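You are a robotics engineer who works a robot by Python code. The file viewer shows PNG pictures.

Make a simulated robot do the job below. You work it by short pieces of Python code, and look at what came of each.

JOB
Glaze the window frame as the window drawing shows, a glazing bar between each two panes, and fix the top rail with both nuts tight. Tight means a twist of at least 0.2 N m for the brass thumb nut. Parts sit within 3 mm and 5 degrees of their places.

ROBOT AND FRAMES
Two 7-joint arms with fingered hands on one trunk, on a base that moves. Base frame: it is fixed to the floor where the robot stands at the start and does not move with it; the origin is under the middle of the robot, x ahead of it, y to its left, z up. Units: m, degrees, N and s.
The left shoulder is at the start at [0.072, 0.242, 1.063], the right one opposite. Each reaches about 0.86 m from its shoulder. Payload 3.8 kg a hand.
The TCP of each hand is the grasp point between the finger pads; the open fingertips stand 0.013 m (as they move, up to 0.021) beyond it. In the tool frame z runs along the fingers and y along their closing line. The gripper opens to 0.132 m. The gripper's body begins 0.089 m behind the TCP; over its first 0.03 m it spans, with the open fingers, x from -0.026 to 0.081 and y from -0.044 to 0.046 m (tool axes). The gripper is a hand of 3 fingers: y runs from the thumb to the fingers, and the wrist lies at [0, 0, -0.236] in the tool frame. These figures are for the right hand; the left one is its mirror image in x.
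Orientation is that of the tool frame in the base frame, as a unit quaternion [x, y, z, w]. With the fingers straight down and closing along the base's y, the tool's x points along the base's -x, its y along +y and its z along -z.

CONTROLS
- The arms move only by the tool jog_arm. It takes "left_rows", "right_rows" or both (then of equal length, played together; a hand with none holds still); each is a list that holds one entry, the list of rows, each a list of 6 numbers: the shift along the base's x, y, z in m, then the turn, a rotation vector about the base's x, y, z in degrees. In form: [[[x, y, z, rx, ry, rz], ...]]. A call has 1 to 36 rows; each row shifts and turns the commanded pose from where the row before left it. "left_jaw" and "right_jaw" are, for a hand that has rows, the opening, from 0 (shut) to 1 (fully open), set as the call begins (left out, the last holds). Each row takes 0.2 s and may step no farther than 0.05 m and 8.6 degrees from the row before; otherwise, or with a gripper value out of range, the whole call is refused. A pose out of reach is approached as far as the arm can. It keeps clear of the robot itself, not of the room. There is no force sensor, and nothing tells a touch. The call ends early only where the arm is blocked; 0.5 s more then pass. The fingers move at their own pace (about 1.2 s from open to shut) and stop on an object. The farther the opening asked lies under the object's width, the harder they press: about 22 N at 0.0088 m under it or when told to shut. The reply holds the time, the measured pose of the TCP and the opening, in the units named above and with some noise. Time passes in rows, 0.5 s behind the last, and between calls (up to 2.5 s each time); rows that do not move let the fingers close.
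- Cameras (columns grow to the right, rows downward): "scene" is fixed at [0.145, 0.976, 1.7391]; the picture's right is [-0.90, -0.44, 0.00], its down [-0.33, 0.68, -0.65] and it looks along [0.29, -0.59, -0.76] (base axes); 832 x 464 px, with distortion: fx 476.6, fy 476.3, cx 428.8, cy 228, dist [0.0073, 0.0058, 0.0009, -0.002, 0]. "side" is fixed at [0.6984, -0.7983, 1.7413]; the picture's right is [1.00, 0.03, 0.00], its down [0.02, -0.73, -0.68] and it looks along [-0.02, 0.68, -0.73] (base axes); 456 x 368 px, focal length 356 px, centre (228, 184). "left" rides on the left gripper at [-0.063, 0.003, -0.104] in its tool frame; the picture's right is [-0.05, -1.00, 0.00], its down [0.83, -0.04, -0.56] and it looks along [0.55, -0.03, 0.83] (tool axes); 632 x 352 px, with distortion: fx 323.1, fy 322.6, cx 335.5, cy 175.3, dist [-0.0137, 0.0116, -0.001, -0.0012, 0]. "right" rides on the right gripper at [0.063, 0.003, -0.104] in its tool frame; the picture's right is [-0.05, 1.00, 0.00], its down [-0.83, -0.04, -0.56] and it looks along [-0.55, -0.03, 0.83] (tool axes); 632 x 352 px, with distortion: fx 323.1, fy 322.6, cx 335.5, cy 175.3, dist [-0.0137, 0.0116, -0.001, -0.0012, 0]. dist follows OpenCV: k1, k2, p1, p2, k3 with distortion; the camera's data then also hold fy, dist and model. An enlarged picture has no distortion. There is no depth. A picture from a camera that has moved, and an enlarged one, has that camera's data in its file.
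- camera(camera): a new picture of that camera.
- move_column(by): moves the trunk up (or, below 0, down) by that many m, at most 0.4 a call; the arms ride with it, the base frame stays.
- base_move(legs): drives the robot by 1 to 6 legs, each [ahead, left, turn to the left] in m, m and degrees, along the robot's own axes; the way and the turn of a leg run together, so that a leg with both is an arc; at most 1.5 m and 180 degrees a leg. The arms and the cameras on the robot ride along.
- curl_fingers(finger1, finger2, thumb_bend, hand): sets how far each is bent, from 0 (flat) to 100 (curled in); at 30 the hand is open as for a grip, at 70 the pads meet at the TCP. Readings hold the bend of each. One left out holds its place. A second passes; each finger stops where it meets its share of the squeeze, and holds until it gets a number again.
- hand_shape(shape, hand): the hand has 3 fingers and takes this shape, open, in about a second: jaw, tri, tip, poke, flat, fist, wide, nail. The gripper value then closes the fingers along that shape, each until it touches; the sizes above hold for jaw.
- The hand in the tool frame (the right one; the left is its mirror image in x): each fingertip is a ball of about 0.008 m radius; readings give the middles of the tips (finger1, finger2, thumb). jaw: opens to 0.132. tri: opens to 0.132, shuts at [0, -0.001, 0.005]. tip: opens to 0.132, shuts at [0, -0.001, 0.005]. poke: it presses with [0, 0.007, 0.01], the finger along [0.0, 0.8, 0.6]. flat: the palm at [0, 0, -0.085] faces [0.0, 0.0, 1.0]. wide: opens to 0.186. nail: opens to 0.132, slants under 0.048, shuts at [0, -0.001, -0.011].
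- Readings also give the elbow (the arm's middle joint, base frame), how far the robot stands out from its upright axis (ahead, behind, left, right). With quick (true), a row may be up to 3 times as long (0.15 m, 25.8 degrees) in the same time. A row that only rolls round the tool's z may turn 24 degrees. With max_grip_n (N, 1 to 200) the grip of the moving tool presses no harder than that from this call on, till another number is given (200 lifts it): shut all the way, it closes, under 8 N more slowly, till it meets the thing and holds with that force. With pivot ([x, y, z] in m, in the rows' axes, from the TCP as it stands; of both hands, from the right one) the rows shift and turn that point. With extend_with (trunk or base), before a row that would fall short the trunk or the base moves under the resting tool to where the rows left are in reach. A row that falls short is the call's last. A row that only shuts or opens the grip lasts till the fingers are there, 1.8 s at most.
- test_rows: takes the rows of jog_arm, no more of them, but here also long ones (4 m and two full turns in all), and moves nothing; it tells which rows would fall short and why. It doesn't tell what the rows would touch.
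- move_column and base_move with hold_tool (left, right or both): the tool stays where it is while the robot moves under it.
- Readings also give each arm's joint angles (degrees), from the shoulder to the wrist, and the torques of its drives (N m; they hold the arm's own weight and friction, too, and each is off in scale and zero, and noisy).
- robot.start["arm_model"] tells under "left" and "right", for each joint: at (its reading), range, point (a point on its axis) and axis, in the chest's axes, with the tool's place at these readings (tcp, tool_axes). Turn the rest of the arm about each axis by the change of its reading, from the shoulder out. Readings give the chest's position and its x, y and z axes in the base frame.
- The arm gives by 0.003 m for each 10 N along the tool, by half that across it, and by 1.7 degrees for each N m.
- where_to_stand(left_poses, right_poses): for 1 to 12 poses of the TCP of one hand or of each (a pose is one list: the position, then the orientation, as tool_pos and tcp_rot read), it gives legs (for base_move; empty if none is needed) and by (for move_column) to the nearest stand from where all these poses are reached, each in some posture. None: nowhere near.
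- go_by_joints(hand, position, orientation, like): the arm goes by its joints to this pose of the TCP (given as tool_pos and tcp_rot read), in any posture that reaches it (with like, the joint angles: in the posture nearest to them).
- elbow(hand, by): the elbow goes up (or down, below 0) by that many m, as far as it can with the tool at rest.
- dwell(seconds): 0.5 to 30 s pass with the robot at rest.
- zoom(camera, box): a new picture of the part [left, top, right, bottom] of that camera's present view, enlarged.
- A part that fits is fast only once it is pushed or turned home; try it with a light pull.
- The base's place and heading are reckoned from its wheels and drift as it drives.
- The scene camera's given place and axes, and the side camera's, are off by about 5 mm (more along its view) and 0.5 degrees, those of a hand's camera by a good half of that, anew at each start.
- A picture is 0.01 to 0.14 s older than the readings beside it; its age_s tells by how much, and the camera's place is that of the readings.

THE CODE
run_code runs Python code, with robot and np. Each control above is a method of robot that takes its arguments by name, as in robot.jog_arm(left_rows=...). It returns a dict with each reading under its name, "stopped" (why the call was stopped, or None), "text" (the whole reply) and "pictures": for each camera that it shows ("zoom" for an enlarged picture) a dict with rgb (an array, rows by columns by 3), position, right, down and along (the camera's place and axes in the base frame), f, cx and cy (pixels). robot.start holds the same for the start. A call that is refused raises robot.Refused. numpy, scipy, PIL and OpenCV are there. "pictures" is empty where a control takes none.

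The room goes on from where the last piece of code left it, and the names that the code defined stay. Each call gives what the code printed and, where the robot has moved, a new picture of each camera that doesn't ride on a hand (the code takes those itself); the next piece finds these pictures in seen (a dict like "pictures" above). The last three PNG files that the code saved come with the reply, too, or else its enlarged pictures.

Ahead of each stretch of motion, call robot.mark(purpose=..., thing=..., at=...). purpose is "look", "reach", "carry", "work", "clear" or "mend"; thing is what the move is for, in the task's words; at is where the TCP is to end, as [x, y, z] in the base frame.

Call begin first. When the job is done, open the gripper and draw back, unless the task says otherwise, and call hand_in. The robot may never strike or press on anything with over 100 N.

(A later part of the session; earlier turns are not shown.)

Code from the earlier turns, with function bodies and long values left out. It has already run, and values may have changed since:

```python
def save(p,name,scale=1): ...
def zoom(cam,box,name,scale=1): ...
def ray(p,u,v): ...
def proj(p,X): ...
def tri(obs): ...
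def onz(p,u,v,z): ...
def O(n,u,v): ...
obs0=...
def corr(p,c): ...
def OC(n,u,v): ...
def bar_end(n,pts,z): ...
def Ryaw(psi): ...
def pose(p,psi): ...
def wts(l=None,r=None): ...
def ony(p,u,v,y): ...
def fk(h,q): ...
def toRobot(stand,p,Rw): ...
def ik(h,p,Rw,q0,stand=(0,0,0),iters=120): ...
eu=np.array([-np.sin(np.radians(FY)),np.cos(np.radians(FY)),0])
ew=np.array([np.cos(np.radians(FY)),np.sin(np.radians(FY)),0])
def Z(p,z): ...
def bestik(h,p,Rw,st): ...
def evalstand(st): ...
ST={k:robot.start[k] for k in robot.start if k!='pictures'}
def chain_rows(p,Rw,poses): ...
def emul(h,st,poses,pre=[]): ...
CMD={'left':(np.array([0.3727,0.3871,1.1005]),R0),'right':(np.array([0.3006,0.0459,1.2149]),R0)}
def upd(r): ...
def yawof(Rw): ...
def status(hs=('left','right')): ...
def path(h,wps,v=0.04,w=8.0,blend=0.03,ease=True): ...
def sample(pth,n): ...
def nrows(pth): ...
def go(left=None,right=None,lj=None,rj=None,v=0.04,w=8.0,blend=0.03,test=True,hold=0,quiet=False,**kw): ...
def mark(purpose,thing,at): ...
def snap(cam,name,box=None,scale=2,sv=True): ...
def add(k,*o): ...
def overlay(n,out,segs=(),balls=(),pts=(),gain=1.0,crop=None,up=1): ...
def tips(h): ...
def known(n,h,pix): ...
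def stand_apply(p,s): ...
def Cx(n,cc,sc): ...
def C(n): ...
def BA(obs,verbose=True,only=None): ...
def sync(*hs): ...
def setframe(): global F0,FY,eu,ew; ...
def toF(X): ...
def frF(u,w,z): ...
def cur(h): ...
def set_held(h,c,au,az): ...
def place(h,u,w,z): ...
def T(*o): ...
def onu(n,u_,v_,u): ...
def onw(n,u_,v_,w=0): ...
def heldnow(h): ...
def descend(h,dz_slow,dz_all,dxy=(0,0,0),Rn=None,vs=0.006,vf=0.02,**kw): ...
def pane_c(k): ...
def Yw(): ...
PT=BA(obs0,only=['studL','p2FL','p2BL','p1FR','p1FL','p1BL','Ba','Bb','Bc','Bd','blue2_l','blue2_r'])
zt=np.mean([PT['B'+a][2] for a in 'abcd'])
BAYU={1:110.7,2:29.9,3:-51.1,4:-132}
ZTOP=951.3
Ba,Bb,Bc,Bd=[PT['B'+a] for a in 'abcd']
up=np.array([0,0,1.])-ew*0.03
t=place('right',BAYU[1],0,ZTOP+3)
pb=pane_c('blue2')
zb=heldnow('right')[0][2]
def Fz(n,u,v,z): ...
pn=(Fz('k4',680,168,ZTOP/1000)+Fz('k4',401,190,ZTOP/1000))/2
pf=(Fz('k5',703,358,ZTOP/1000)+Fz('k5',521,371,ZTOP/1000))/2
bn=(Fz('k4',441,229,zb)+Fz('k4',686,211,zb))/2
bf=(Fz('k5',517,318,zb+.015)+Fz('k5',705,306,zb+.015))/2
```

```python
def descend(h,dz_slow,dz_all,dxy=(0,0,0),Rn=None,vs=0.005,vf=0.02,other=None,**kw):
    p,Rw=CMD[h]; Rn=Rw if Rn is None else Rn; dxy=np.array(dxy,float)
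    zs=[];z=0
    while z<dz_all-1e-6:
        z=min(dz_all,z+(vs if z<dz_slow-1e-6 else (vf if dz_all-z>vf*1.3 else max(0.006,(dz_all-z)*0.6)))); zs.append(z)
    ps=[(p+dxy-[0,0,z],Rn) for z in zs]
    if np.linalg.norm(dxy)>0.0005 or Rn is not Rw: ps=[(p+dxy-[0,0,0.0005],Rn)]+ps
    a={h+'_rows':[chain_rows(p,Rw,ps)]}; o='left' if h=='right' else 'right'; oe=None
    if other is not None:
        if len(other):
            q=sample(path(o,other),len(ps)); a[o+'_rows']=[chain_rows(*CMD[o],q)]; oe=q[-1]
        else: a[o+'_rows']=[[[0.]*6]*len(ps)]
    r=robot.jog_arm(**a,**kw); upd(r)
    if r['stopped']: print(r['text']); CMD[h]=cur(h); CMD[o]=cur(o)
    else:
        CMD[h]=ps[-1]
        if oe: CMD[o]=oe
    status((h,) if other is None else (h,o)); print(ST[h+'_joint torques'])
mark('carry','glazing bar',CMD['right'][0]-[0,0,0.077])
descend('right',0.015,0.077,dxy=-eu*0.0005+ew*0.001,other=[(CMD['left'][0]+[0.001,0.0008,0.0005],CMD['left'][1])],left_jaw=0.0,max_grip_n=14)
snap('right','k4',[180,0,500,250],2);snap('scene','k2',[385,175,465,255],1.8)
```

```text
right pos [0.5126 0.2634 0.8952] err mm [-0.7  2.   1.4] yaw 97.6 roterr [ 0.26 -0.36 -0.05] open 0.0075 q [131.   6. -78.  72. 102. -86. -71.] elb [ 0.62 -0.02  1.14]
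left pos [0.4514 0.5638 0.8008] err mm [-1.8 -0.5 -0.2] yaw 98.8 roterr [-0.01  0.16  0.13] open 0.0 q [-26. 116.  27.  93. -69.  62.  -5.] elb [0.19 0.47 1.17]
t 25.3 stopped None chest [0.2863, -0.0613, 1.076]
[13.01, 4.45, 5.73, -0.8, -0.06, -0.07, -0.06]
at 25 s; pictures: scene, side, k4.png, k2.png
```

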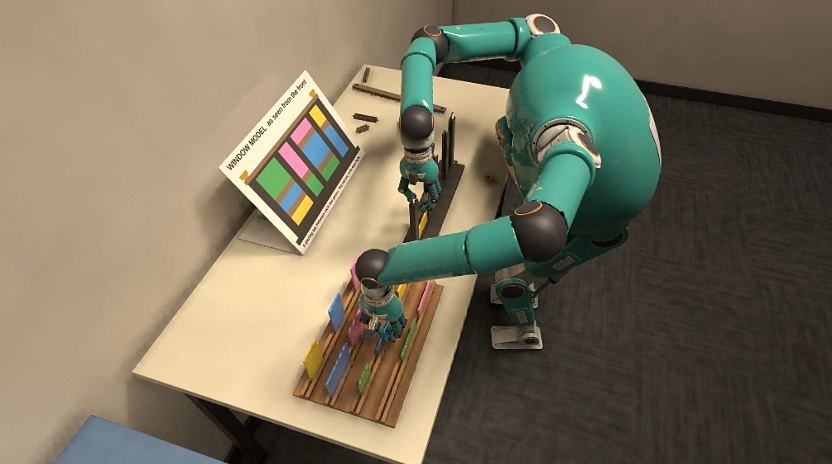

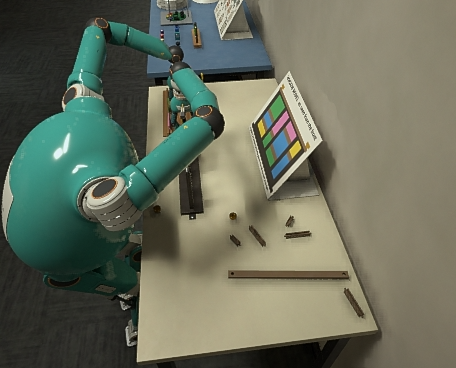

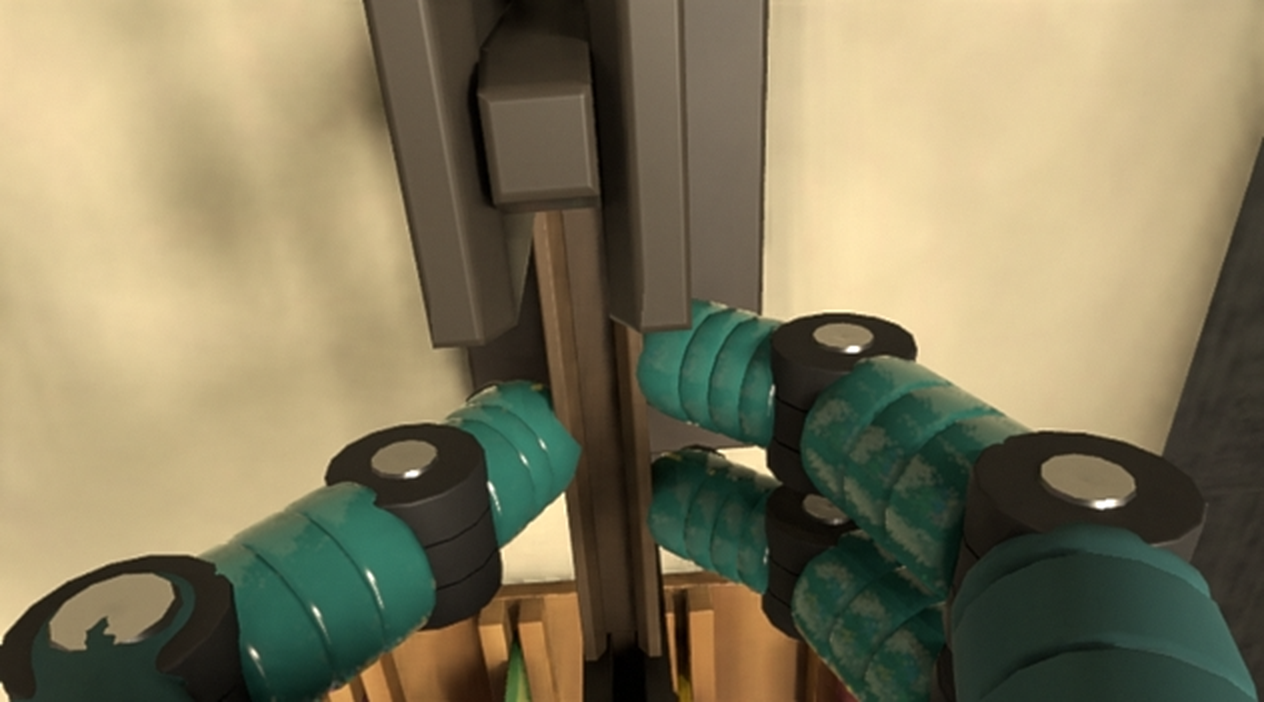

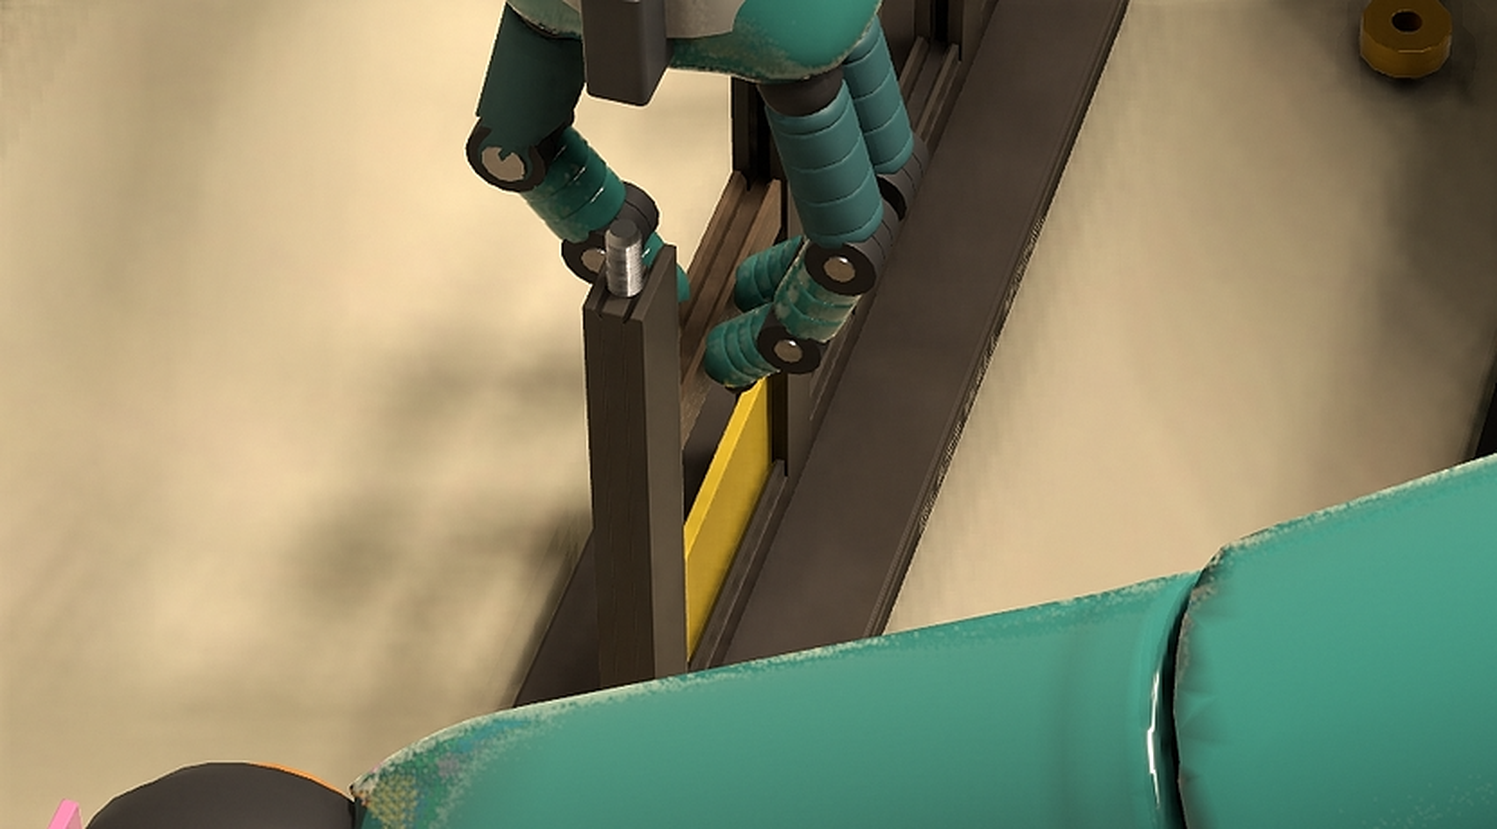

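```python
mark('carry','glazing bar',CMD['right'][0]-[0,0,0.018])
go(right=[(CMD['right'][0]-[0,0.0005,0.018],CMD['right'][1])],v=0.012)
mark('clear','glazing bar',CMD['right'][0])
go(right=[],rj=0.25)
snap('scene','k2',[385,175,465,255],1.8)
```

```text
right pos [0.5136 0.2626 0.8784] err mm [0.3 1.7 2.6] yaw 97.6 roterr [ 0.26 -0.36 -0.05] open 0.0075 q [130.   5. -79.  73. 101. -85. -71.] elb [ 0.62 -0.02  1.13]
t 26.1 stopped None chest [0.2862, -0.0613, 1.076]
right pos [0.5137 0.2626 0.8784] err mm [0.4 1.7 2.6] yaw 97.6 roterr [ 0.26 -0.36 -0.05] open 0.0322 q [130.   5. -79.  73. 101. -85. -71.] elb [ 0.62 -0.02  1.13]
t 27.5 stopped None chest [0.2862, -0.0613, 1.076]
at 28 s; pictures: scene, side, k2.png
```

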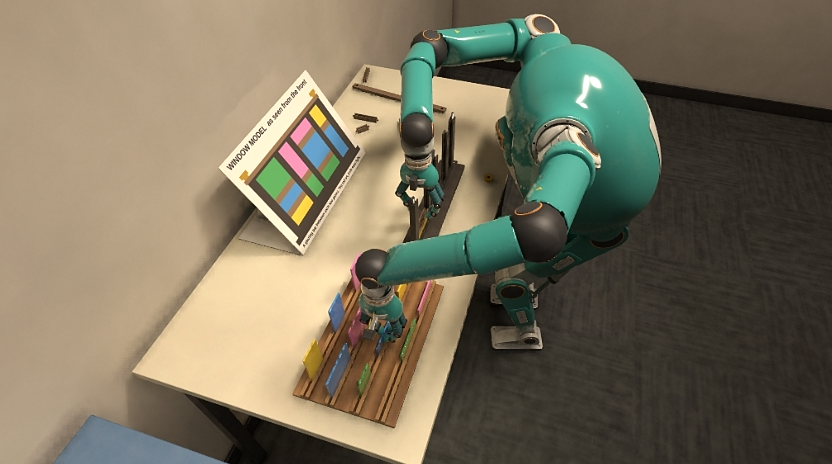

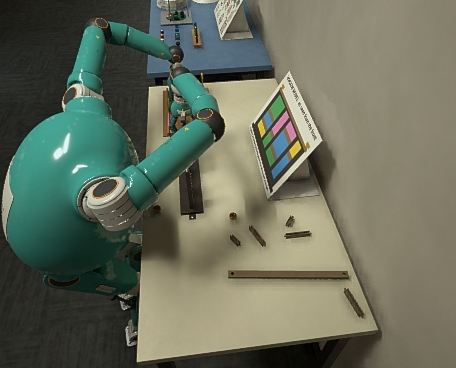

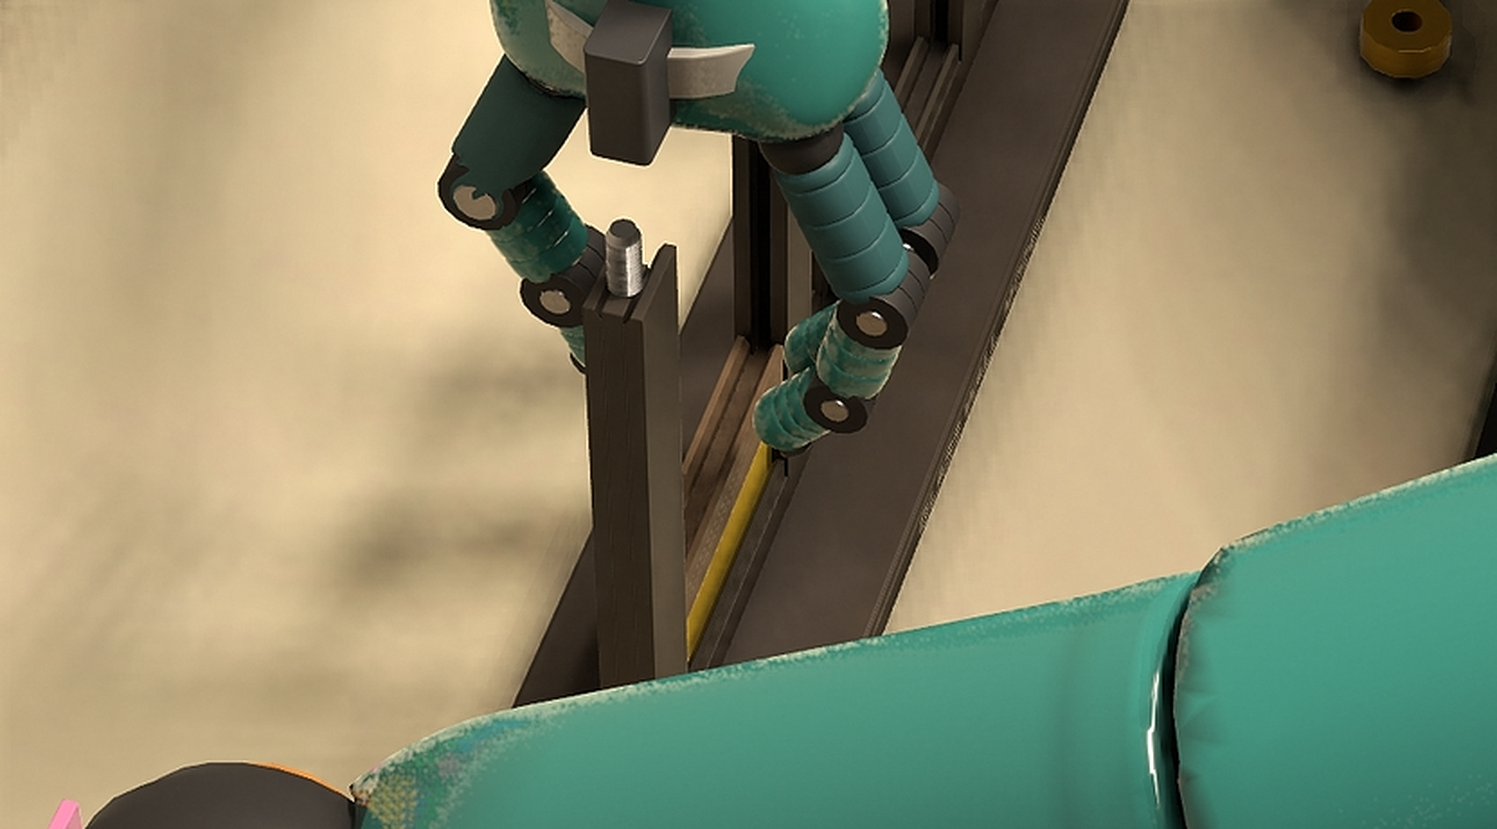

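```python
print(toF(onu('k2',738,337,70.4)),toF(onu('k2',782,347,70.4)))
def barpose(k,z=0.7775):
    A=(PT[k+'a']+PT[k+'b'])/2; return A
L1dir=np.array([np.cos(np.radians(121.6)),np.sin(np.radians(121.6)),0])
cL1=(PT['L1a']+PT['L1b'])/2+L1dir*0.0403; print(cL1)
sync('left')
pr=CMD['right'][0]; pl=CMD['left'][0]
t=place('left',BAYU[1],0,ZTOP+7)
mark('carry','blue pane',t[0])
go(left=[(Z(pl,0.93),Yw()),([0.485,0.42,1.02],Yw()),(Z(t[0],1.02),t[1]),t],right=[(Z(pr,1.005),CMD['right'][1]),([0.68,0.02,1.0],Ryaw(110)),(Z(cL1,0.87),Ryaw(121.6)),(Z(cL1,0.812),Ryaw(121.6))],blend=0.025)
snap('left','j1',[200,0,480,260],2);snap('scene','j2',[385,150,455,220],1.8);snap('side','j3',[160,85,210,135],2.5)
```

```text
[ 70.4      6.2288 834.8814] [ 70.4     -5.3434 834.8775]
[ 0.781  -0.1249  0.7768]
left pos [0.5139 0.2575 0.9875] err mm [ 0.1  0.3 -0.2] yaw 98.4 roterr [-0.22  0.04 -0.1 ] open 0.0 q [ -7. 138.  51. 120. -49.  80.  42.] elb [0.27 0.41 1.27]
right pos [ 0.7803 -0.1245  0.8112] err mm [-0.8  0.3 -0.8] yaw 121.4 roterr [ 0.16  0.04 -0.24] open 0.0323 q [  97.   77.  -72.  114.   90.  -82. -129.] elb [ 0.71 -0.41  1.09]
t 31.8 stopped None chest [0.2862, -0.0614, 1.076]
at 32 s; pictures: scene, side, j1.png, j2.png, j3.png
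```

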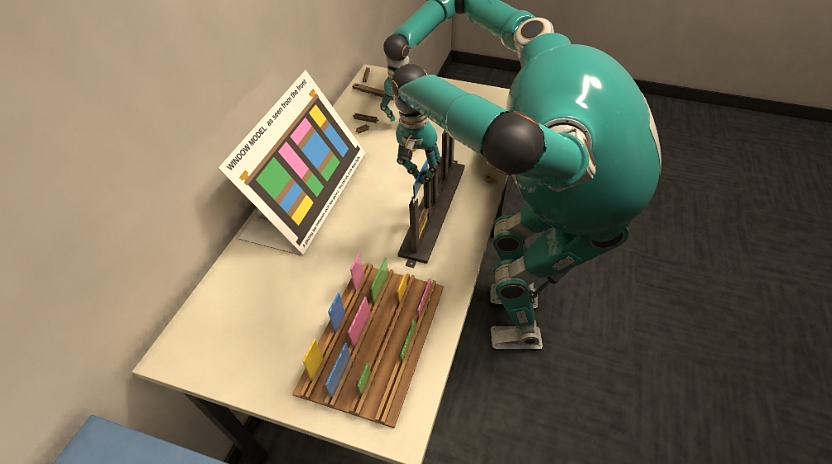

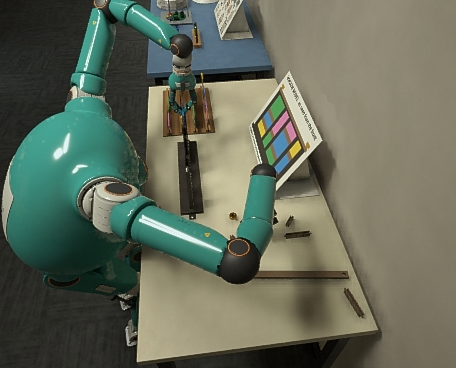

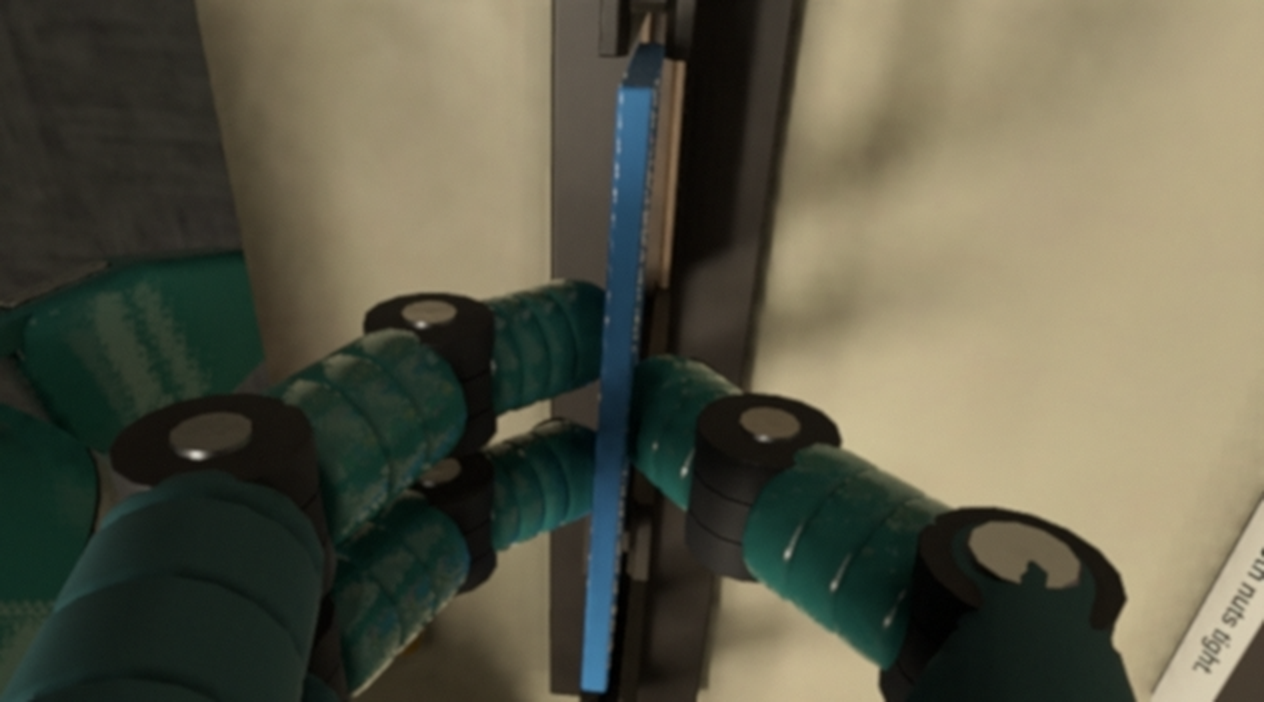

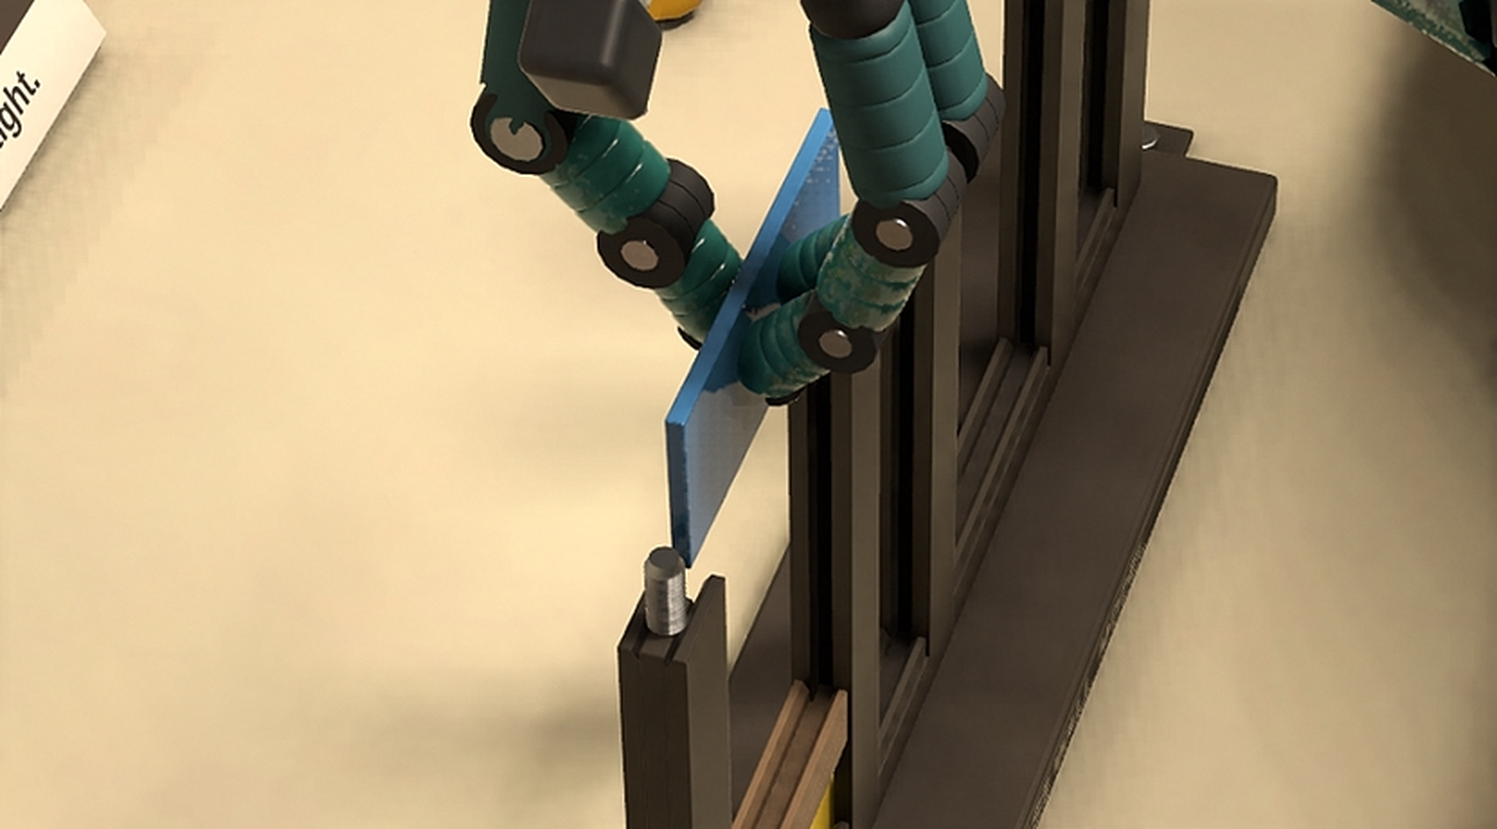

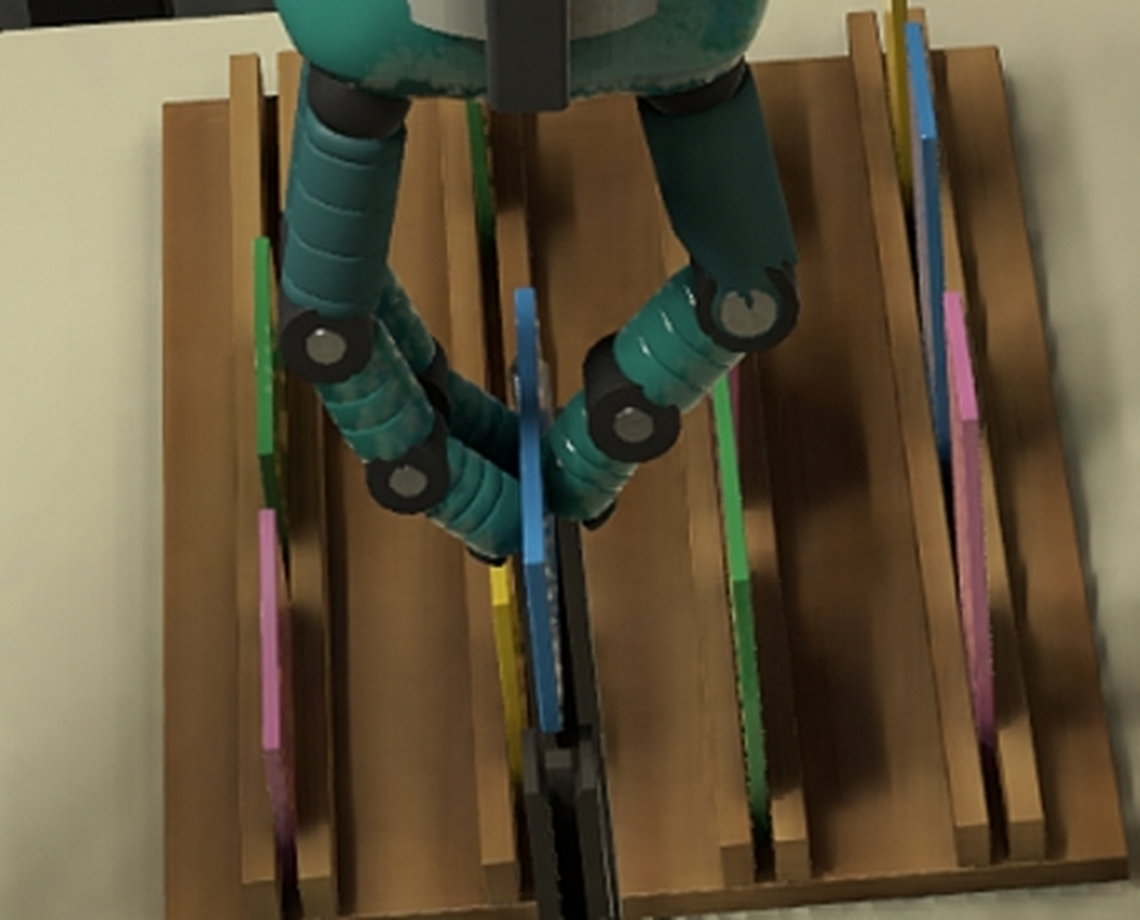

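```python
tl=T(('j2',676,421),('j3',524,289),('j1',636,86)); tr=T(('j2',829,109),('j3',534,561),('j1',593,691))
br=onu('j3',550,730,toF(tr)[0]); print(toF(br))
snap('right','k1',[170,0,510,240],2)
```

```text
[155.3   0.6 994.7] [0.3 0.3 0.6]
[ 63.4  -0.7 996.2] [0.6 0.2 0.7]
[ 63.351   -1.1242 956.4099]
at 32 s; pictures: k1.png
```

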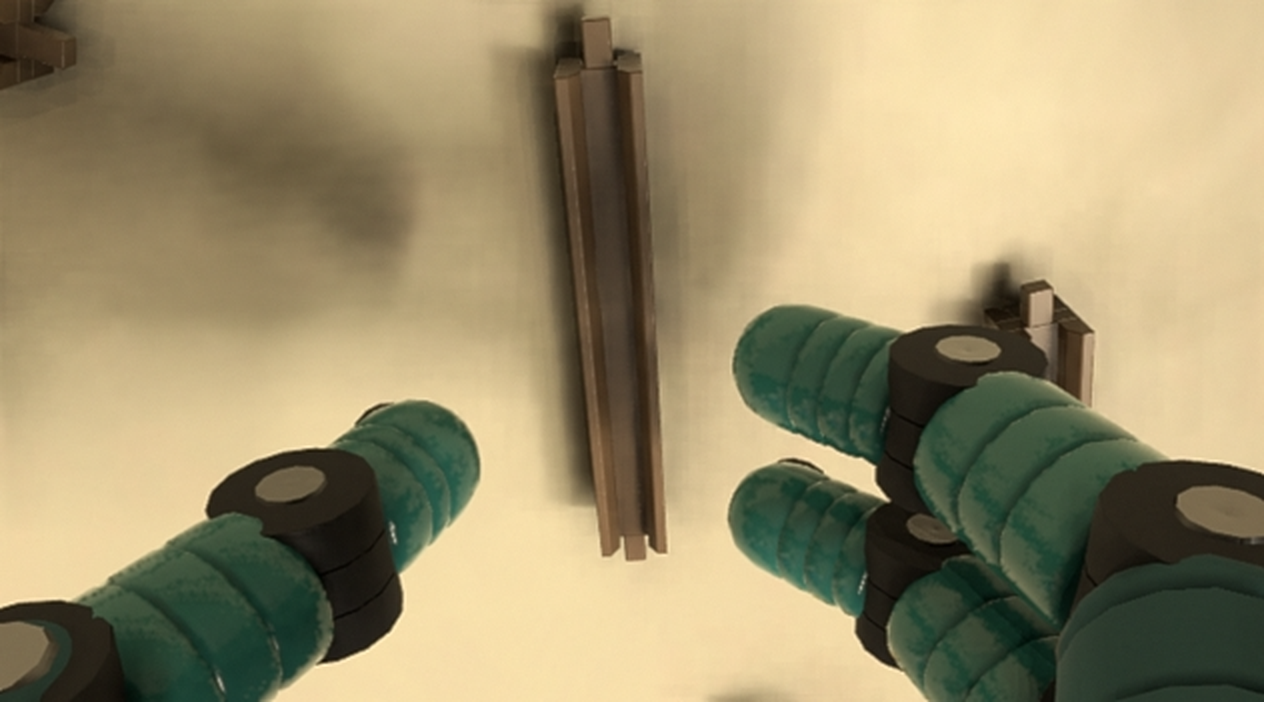

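```python
def bar_from(n,pix,z=0.7768):
    Q=np.array([onz(*OC(n,*a),z) for a in pix]); d=Q[2]+Q[3]-Q[0]-Q[1]
    c=Q.mean(0); a=np.degrees(np.arctan2(d[1],d[0])); print('bar',c,'ang %.1f len %.1f wid %.1f'%(a,np.linalg.norm(d)*500,np.linalg.norm(Q[0]+Q[2]-Q[1]-Q[3])*500)); return c,a
cb,ab=bar_from('k1',[(555,77),(642,70),(602,556),(667,552)])
def hold_pane(tl,tr,wbot,hgt):
    """top corners and w of the bottom edge's middle relative to the top's middle"""
    au=(tl-tr)/np.linalg.norm(tl-tr); up=np.array([0,0,1.])-ew*wbot/hgt; up-=au*(up@au); up/=np.linalg.norm(up)
    set_held('left',(tl+tr)/2-up*hgt/1000,au,up)
def insert(h,bay,z_tcp,slow=0.02,other=None,**kw):
    CMD[h]=cur(h); zb=heldnow(h)[0][2]*1000
    p,Rn=place(h,BAYU[bay],0,zb); d=p-CMD[h][0]; print('corr',toF(p)-toF(CMD[h][0]))
    descend(h,slow,p[2]-z_tcp,dxy=d,Rn=Rn,other=other,**kw)
hold_pane(tl,tr,-0.4,39); sync('right')
mark('carry','blue pane',Z(CMD['left'][0],0.897))
insert('left',1,0.897,other=[(Z(cb,0.7765),Ryaw(ab))])
snap('scene','j2',[385,165,465,245],1.8);snap('right','k1',[170,0,510,240],2)
```

```text
bar [ 0.7815 -0.1258  0.7768] ang 122.5 len 79.8 wid 11.7
held: at [108.7  -0.5 956.5] rot(w,u,z) [-0.93  0.59 -0.87] in tool mm [-0.3 -1.9 31. ]
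corr [ 1.5066  0.144  -0.0054]
left pos [0.5121 0.259  0.8973] err mm [-1.7 -0.   0.3] yaw 99.2 roterr [ 0.18  0.05 -0.1 ] open 0.0002 q [-15. 141.  46. 126. -60.  65.  48.] elb [0.3  0.41 1.26]
right pos [ 0.7819 -0.126   0.7776] err mm [ 0.4 -0.2  1.1] yaw 122.4 roterr [ 0.01  0.26 -0.16] open 0.0323 q [  95.   76.  -75.  113.   87.  -78. -130.] elb [ 0.71 -0.41  1.08]
t 34.3 stopped None chest [0.2862, -0.0621, 1.0733]
[9.11, 3.25, 4.57, -1.71, 0.0, -0.01, -0.2]
at 34 s; pictures: scene, side, j2.png, k1.png
```

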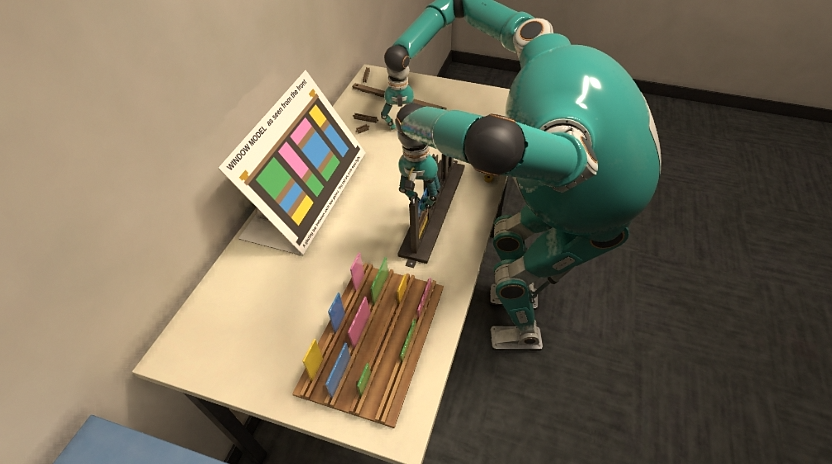

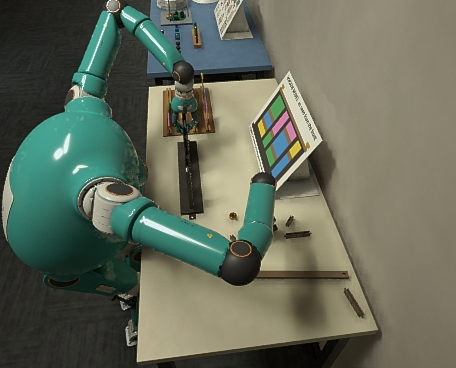

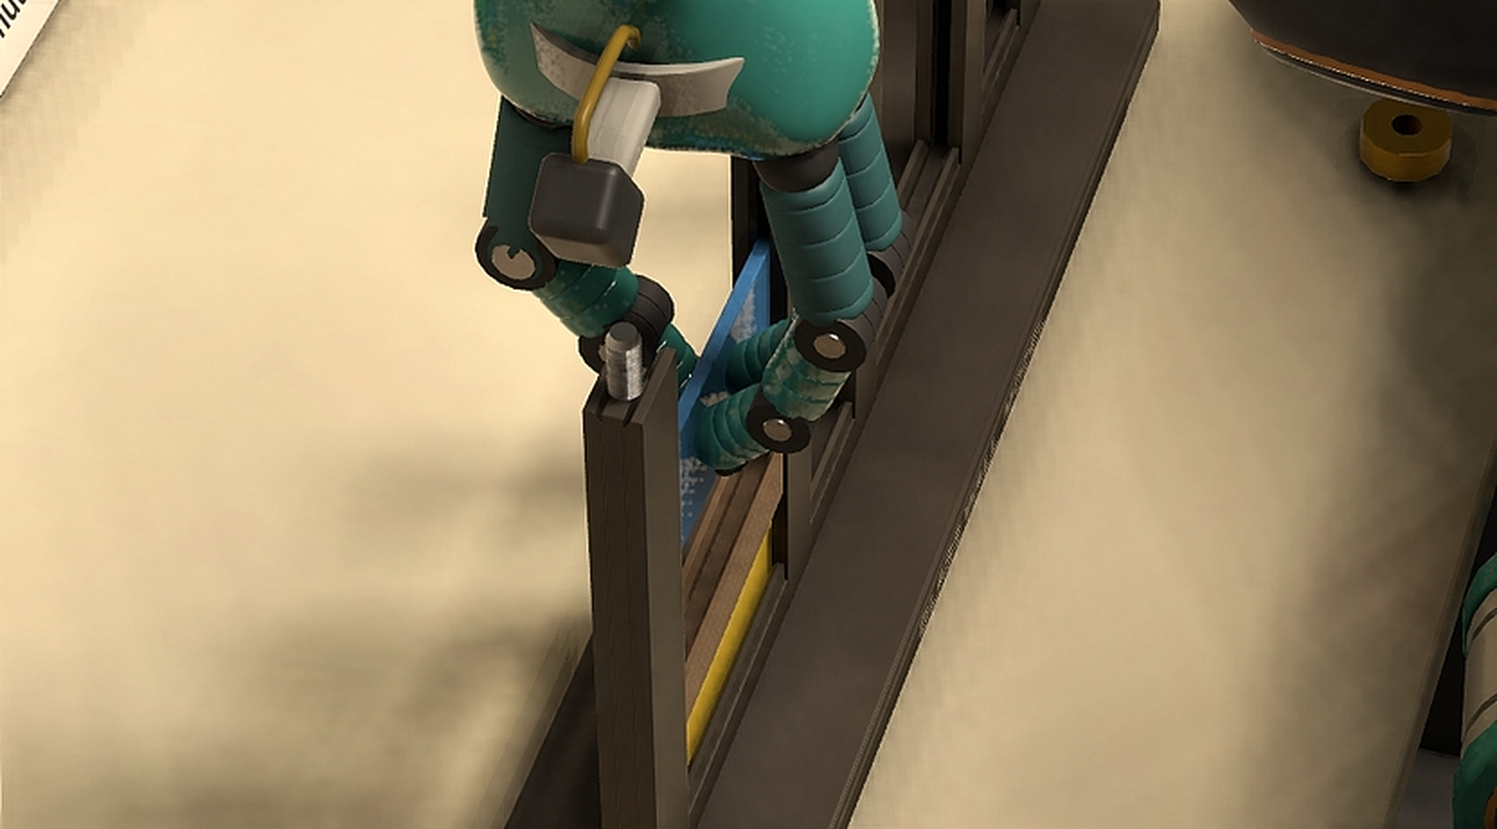

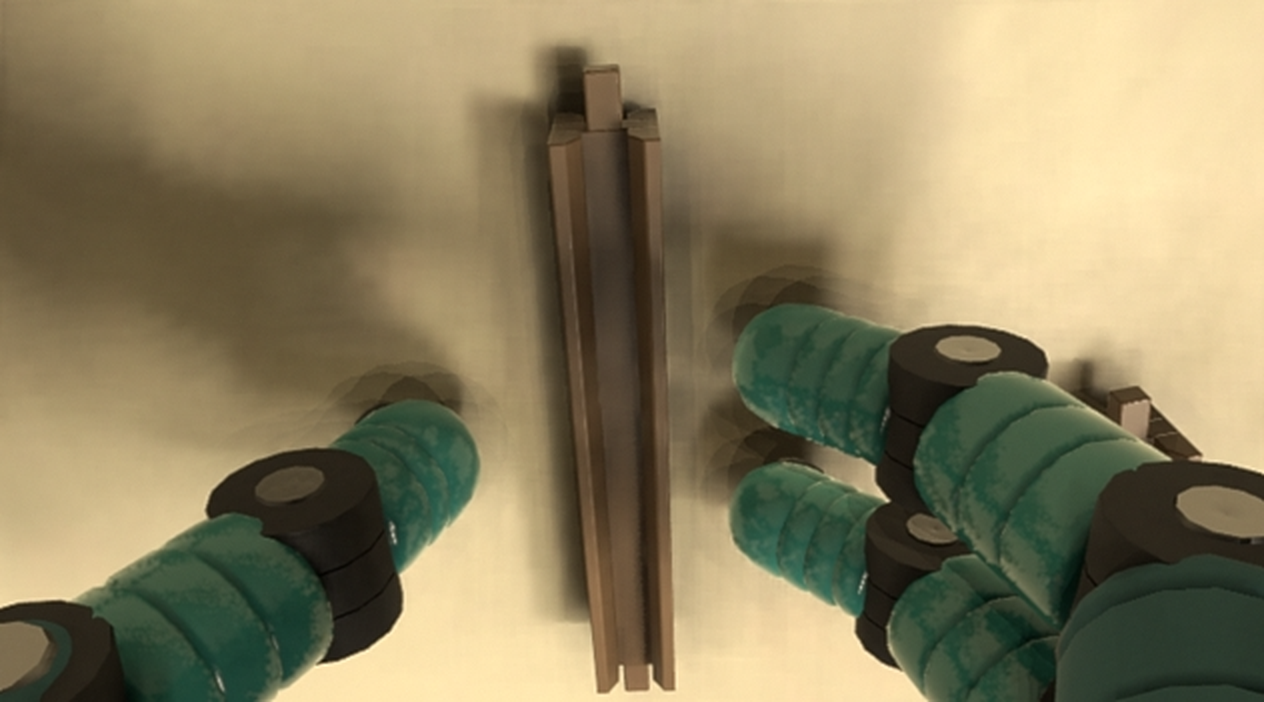

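```python
mark('clear','blue pane',CMD['left'][0])
go(left=[],right=[(CMD['right'][0]-[0,0,0.0013],CMD['right'][1])],lj=0.16,rj=0,max_grip_n=14,hold=2)
snap('scene','j2',[385,175,465,255],1.8);snap('right','k1',[170,0,510,240],2)
```

```text
left pos [0.5121 0.259  0.8973] err mm [-1.7 -0.   0.3] yaw 99.2 roterr [ 0.18  0.05 -0.1 ] open 0.0196 q [-15. 141.  46. 126. -60.  65.  48.] elb [0.3  0.41 1.26]
right pos [ 0.7824 -0.1248  0.7778] err mm [0.9 1.1 2.6] yaw 122.4 roterr [ 0.11  0.2  -0.16] open 0.0054 q [  95.   76.  -75.  113.   87.  -78. -130.] elb [ 0.71 -0.41  1.08]
t 35.4 stopped None chest [0.286, -0.0622, 1.0733]
at 35 s; pictures: scene, side, j2.png, k1.png
```

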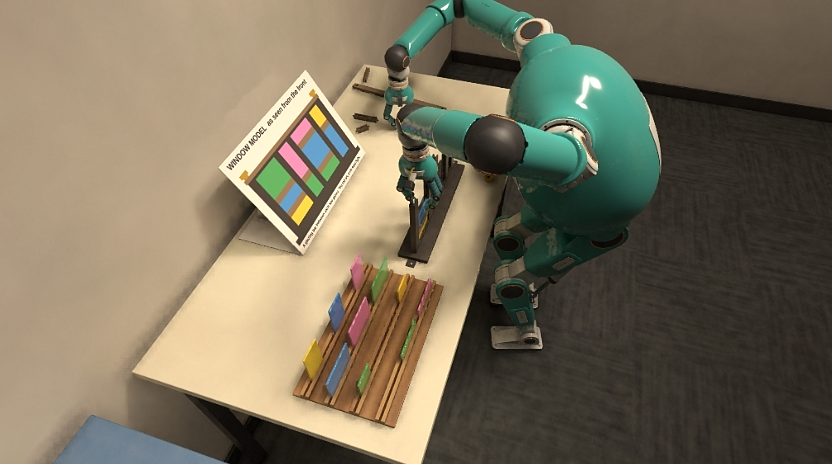

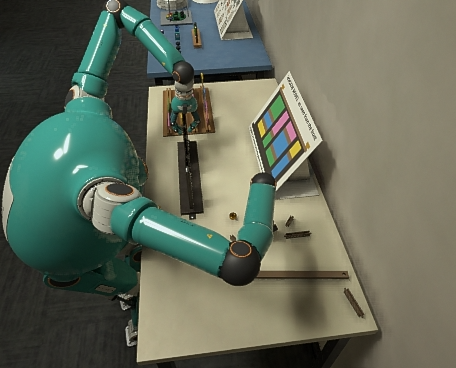

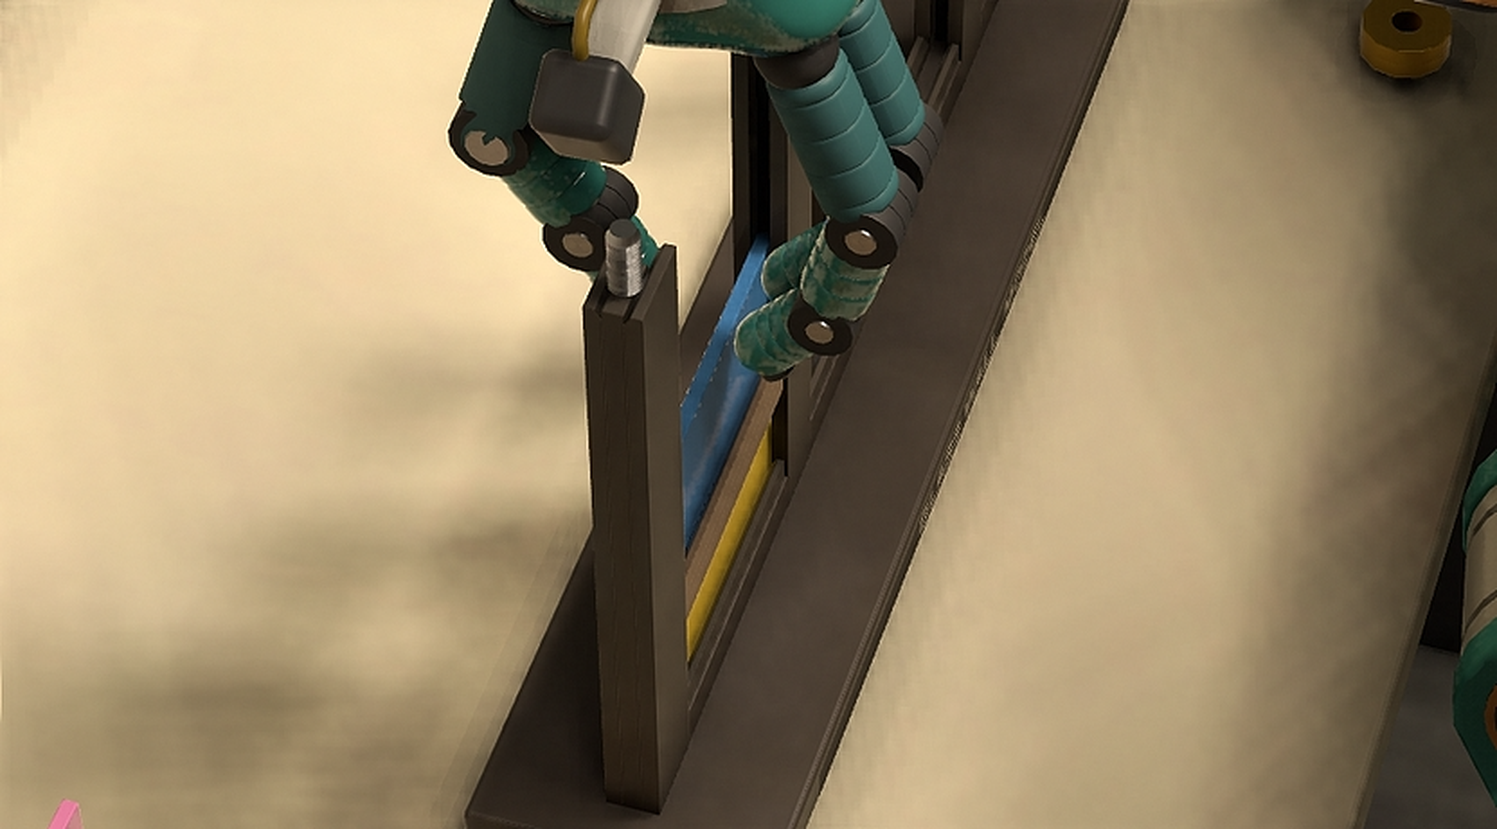

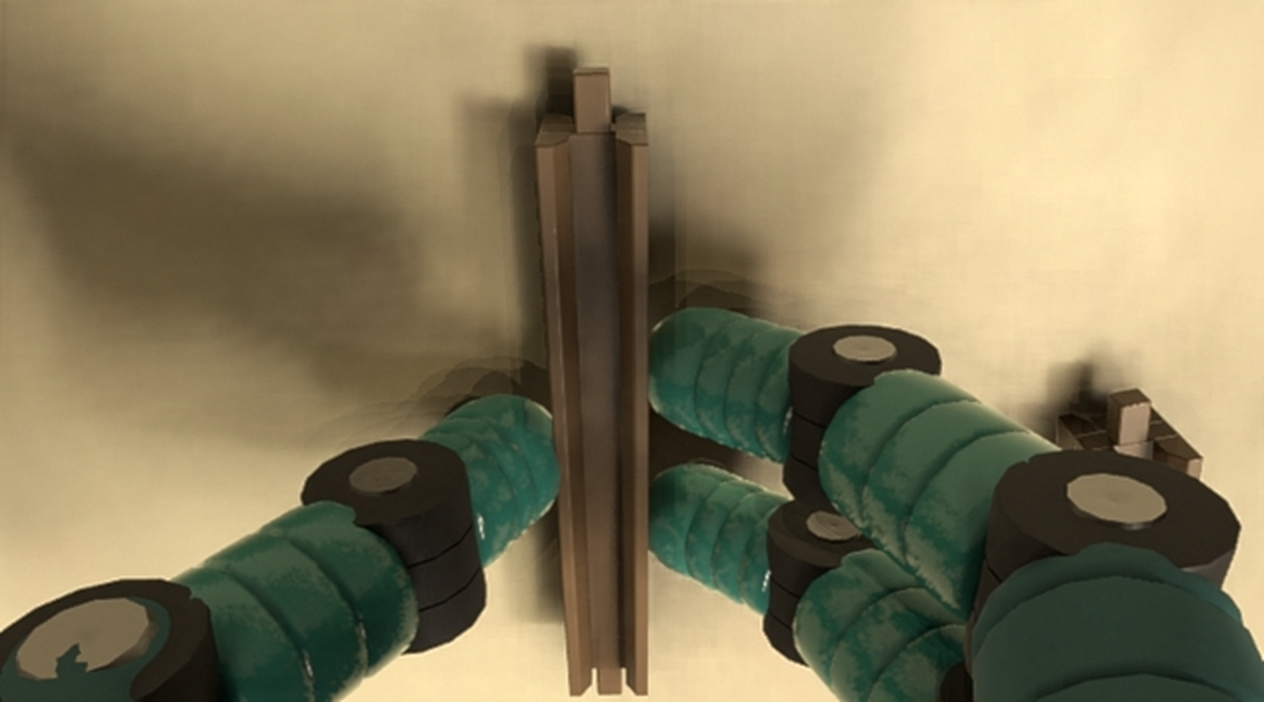

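```python
print('blue top',toF(onw('j2',760,237)))
cb,ab=bar_from('k1',[(536,146),(649,144),(571,696),(648,693)],0.7772)
def hold_bar_table(cb,ab,flip=False):
    a=np.radians(ab); set_held('right',cb-[0,0,0.015],np.array([np.cos(a),np.sin(a),0])*(-1 if flip else 1),np.array([0,0,1.]))
hold_bar_table(cb,ab)
t=place('right',BAYU[1],0,ZTOP+6); sync('left')
pr=CMD['right'][0]; pl=CMD['left'][0]; pb=pane_c('green3')
mark('carry','glazing bar',t[0])
go(left=[(Z(pl,1.0),Yw()),(Z(pb,0.99),Yw()),(Z(pb,0.875),Yw())],right=[(Z(pr,0.88),CMD['right'][1]),([0.69,0.02,1.0],Ryaw(110)),(frF(85,10,1008),t[1]),(Z(t[0],0.995),t[1]),t],blend=0.025)
snap('right','k4',[240,0,420,100],2); snap('right','k5',[250,190,430,290],2);snap('scene','k2',[385,150,455,220],1.8)
```

```text
blue top [ 70.9053   0.     873.0781]
bar [ 0.7822 -0.1262  0.7772] ang 120.7 len 78.6 wid 11.6
held: at [-311.4  207.4  762.2] rot(w,u,z) [ 0.    0.   21.98] in tool mm [ 1.2  0.9 15.6]
left pos [0.5266 0.4576 0.8745] err mm [ 2.8 -0.6 -0.5] yaw 98.8 roterr [ 0.34 -0.14  0.13] open 0.0204 q [-21. 124.  38. 104. -68.  70.  15.] elb [0.24 0.46 1.2 ]
right pos [0.5156 0.2614 0.9749] err mm [1.4 0.3 2. ] yaw 100.7 roterr [-0.02 -0.13  0.34] open 0.0078 q [139.   7. -73.  68. 107. -94. -76.] elb [ 0.61 -0.02  1.18]
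t 39.3 stopped None chest [0.288, -0.063, 1.0735]
at 39 s; pictures: scene, side, k4.png, k5.png, k2.png
```

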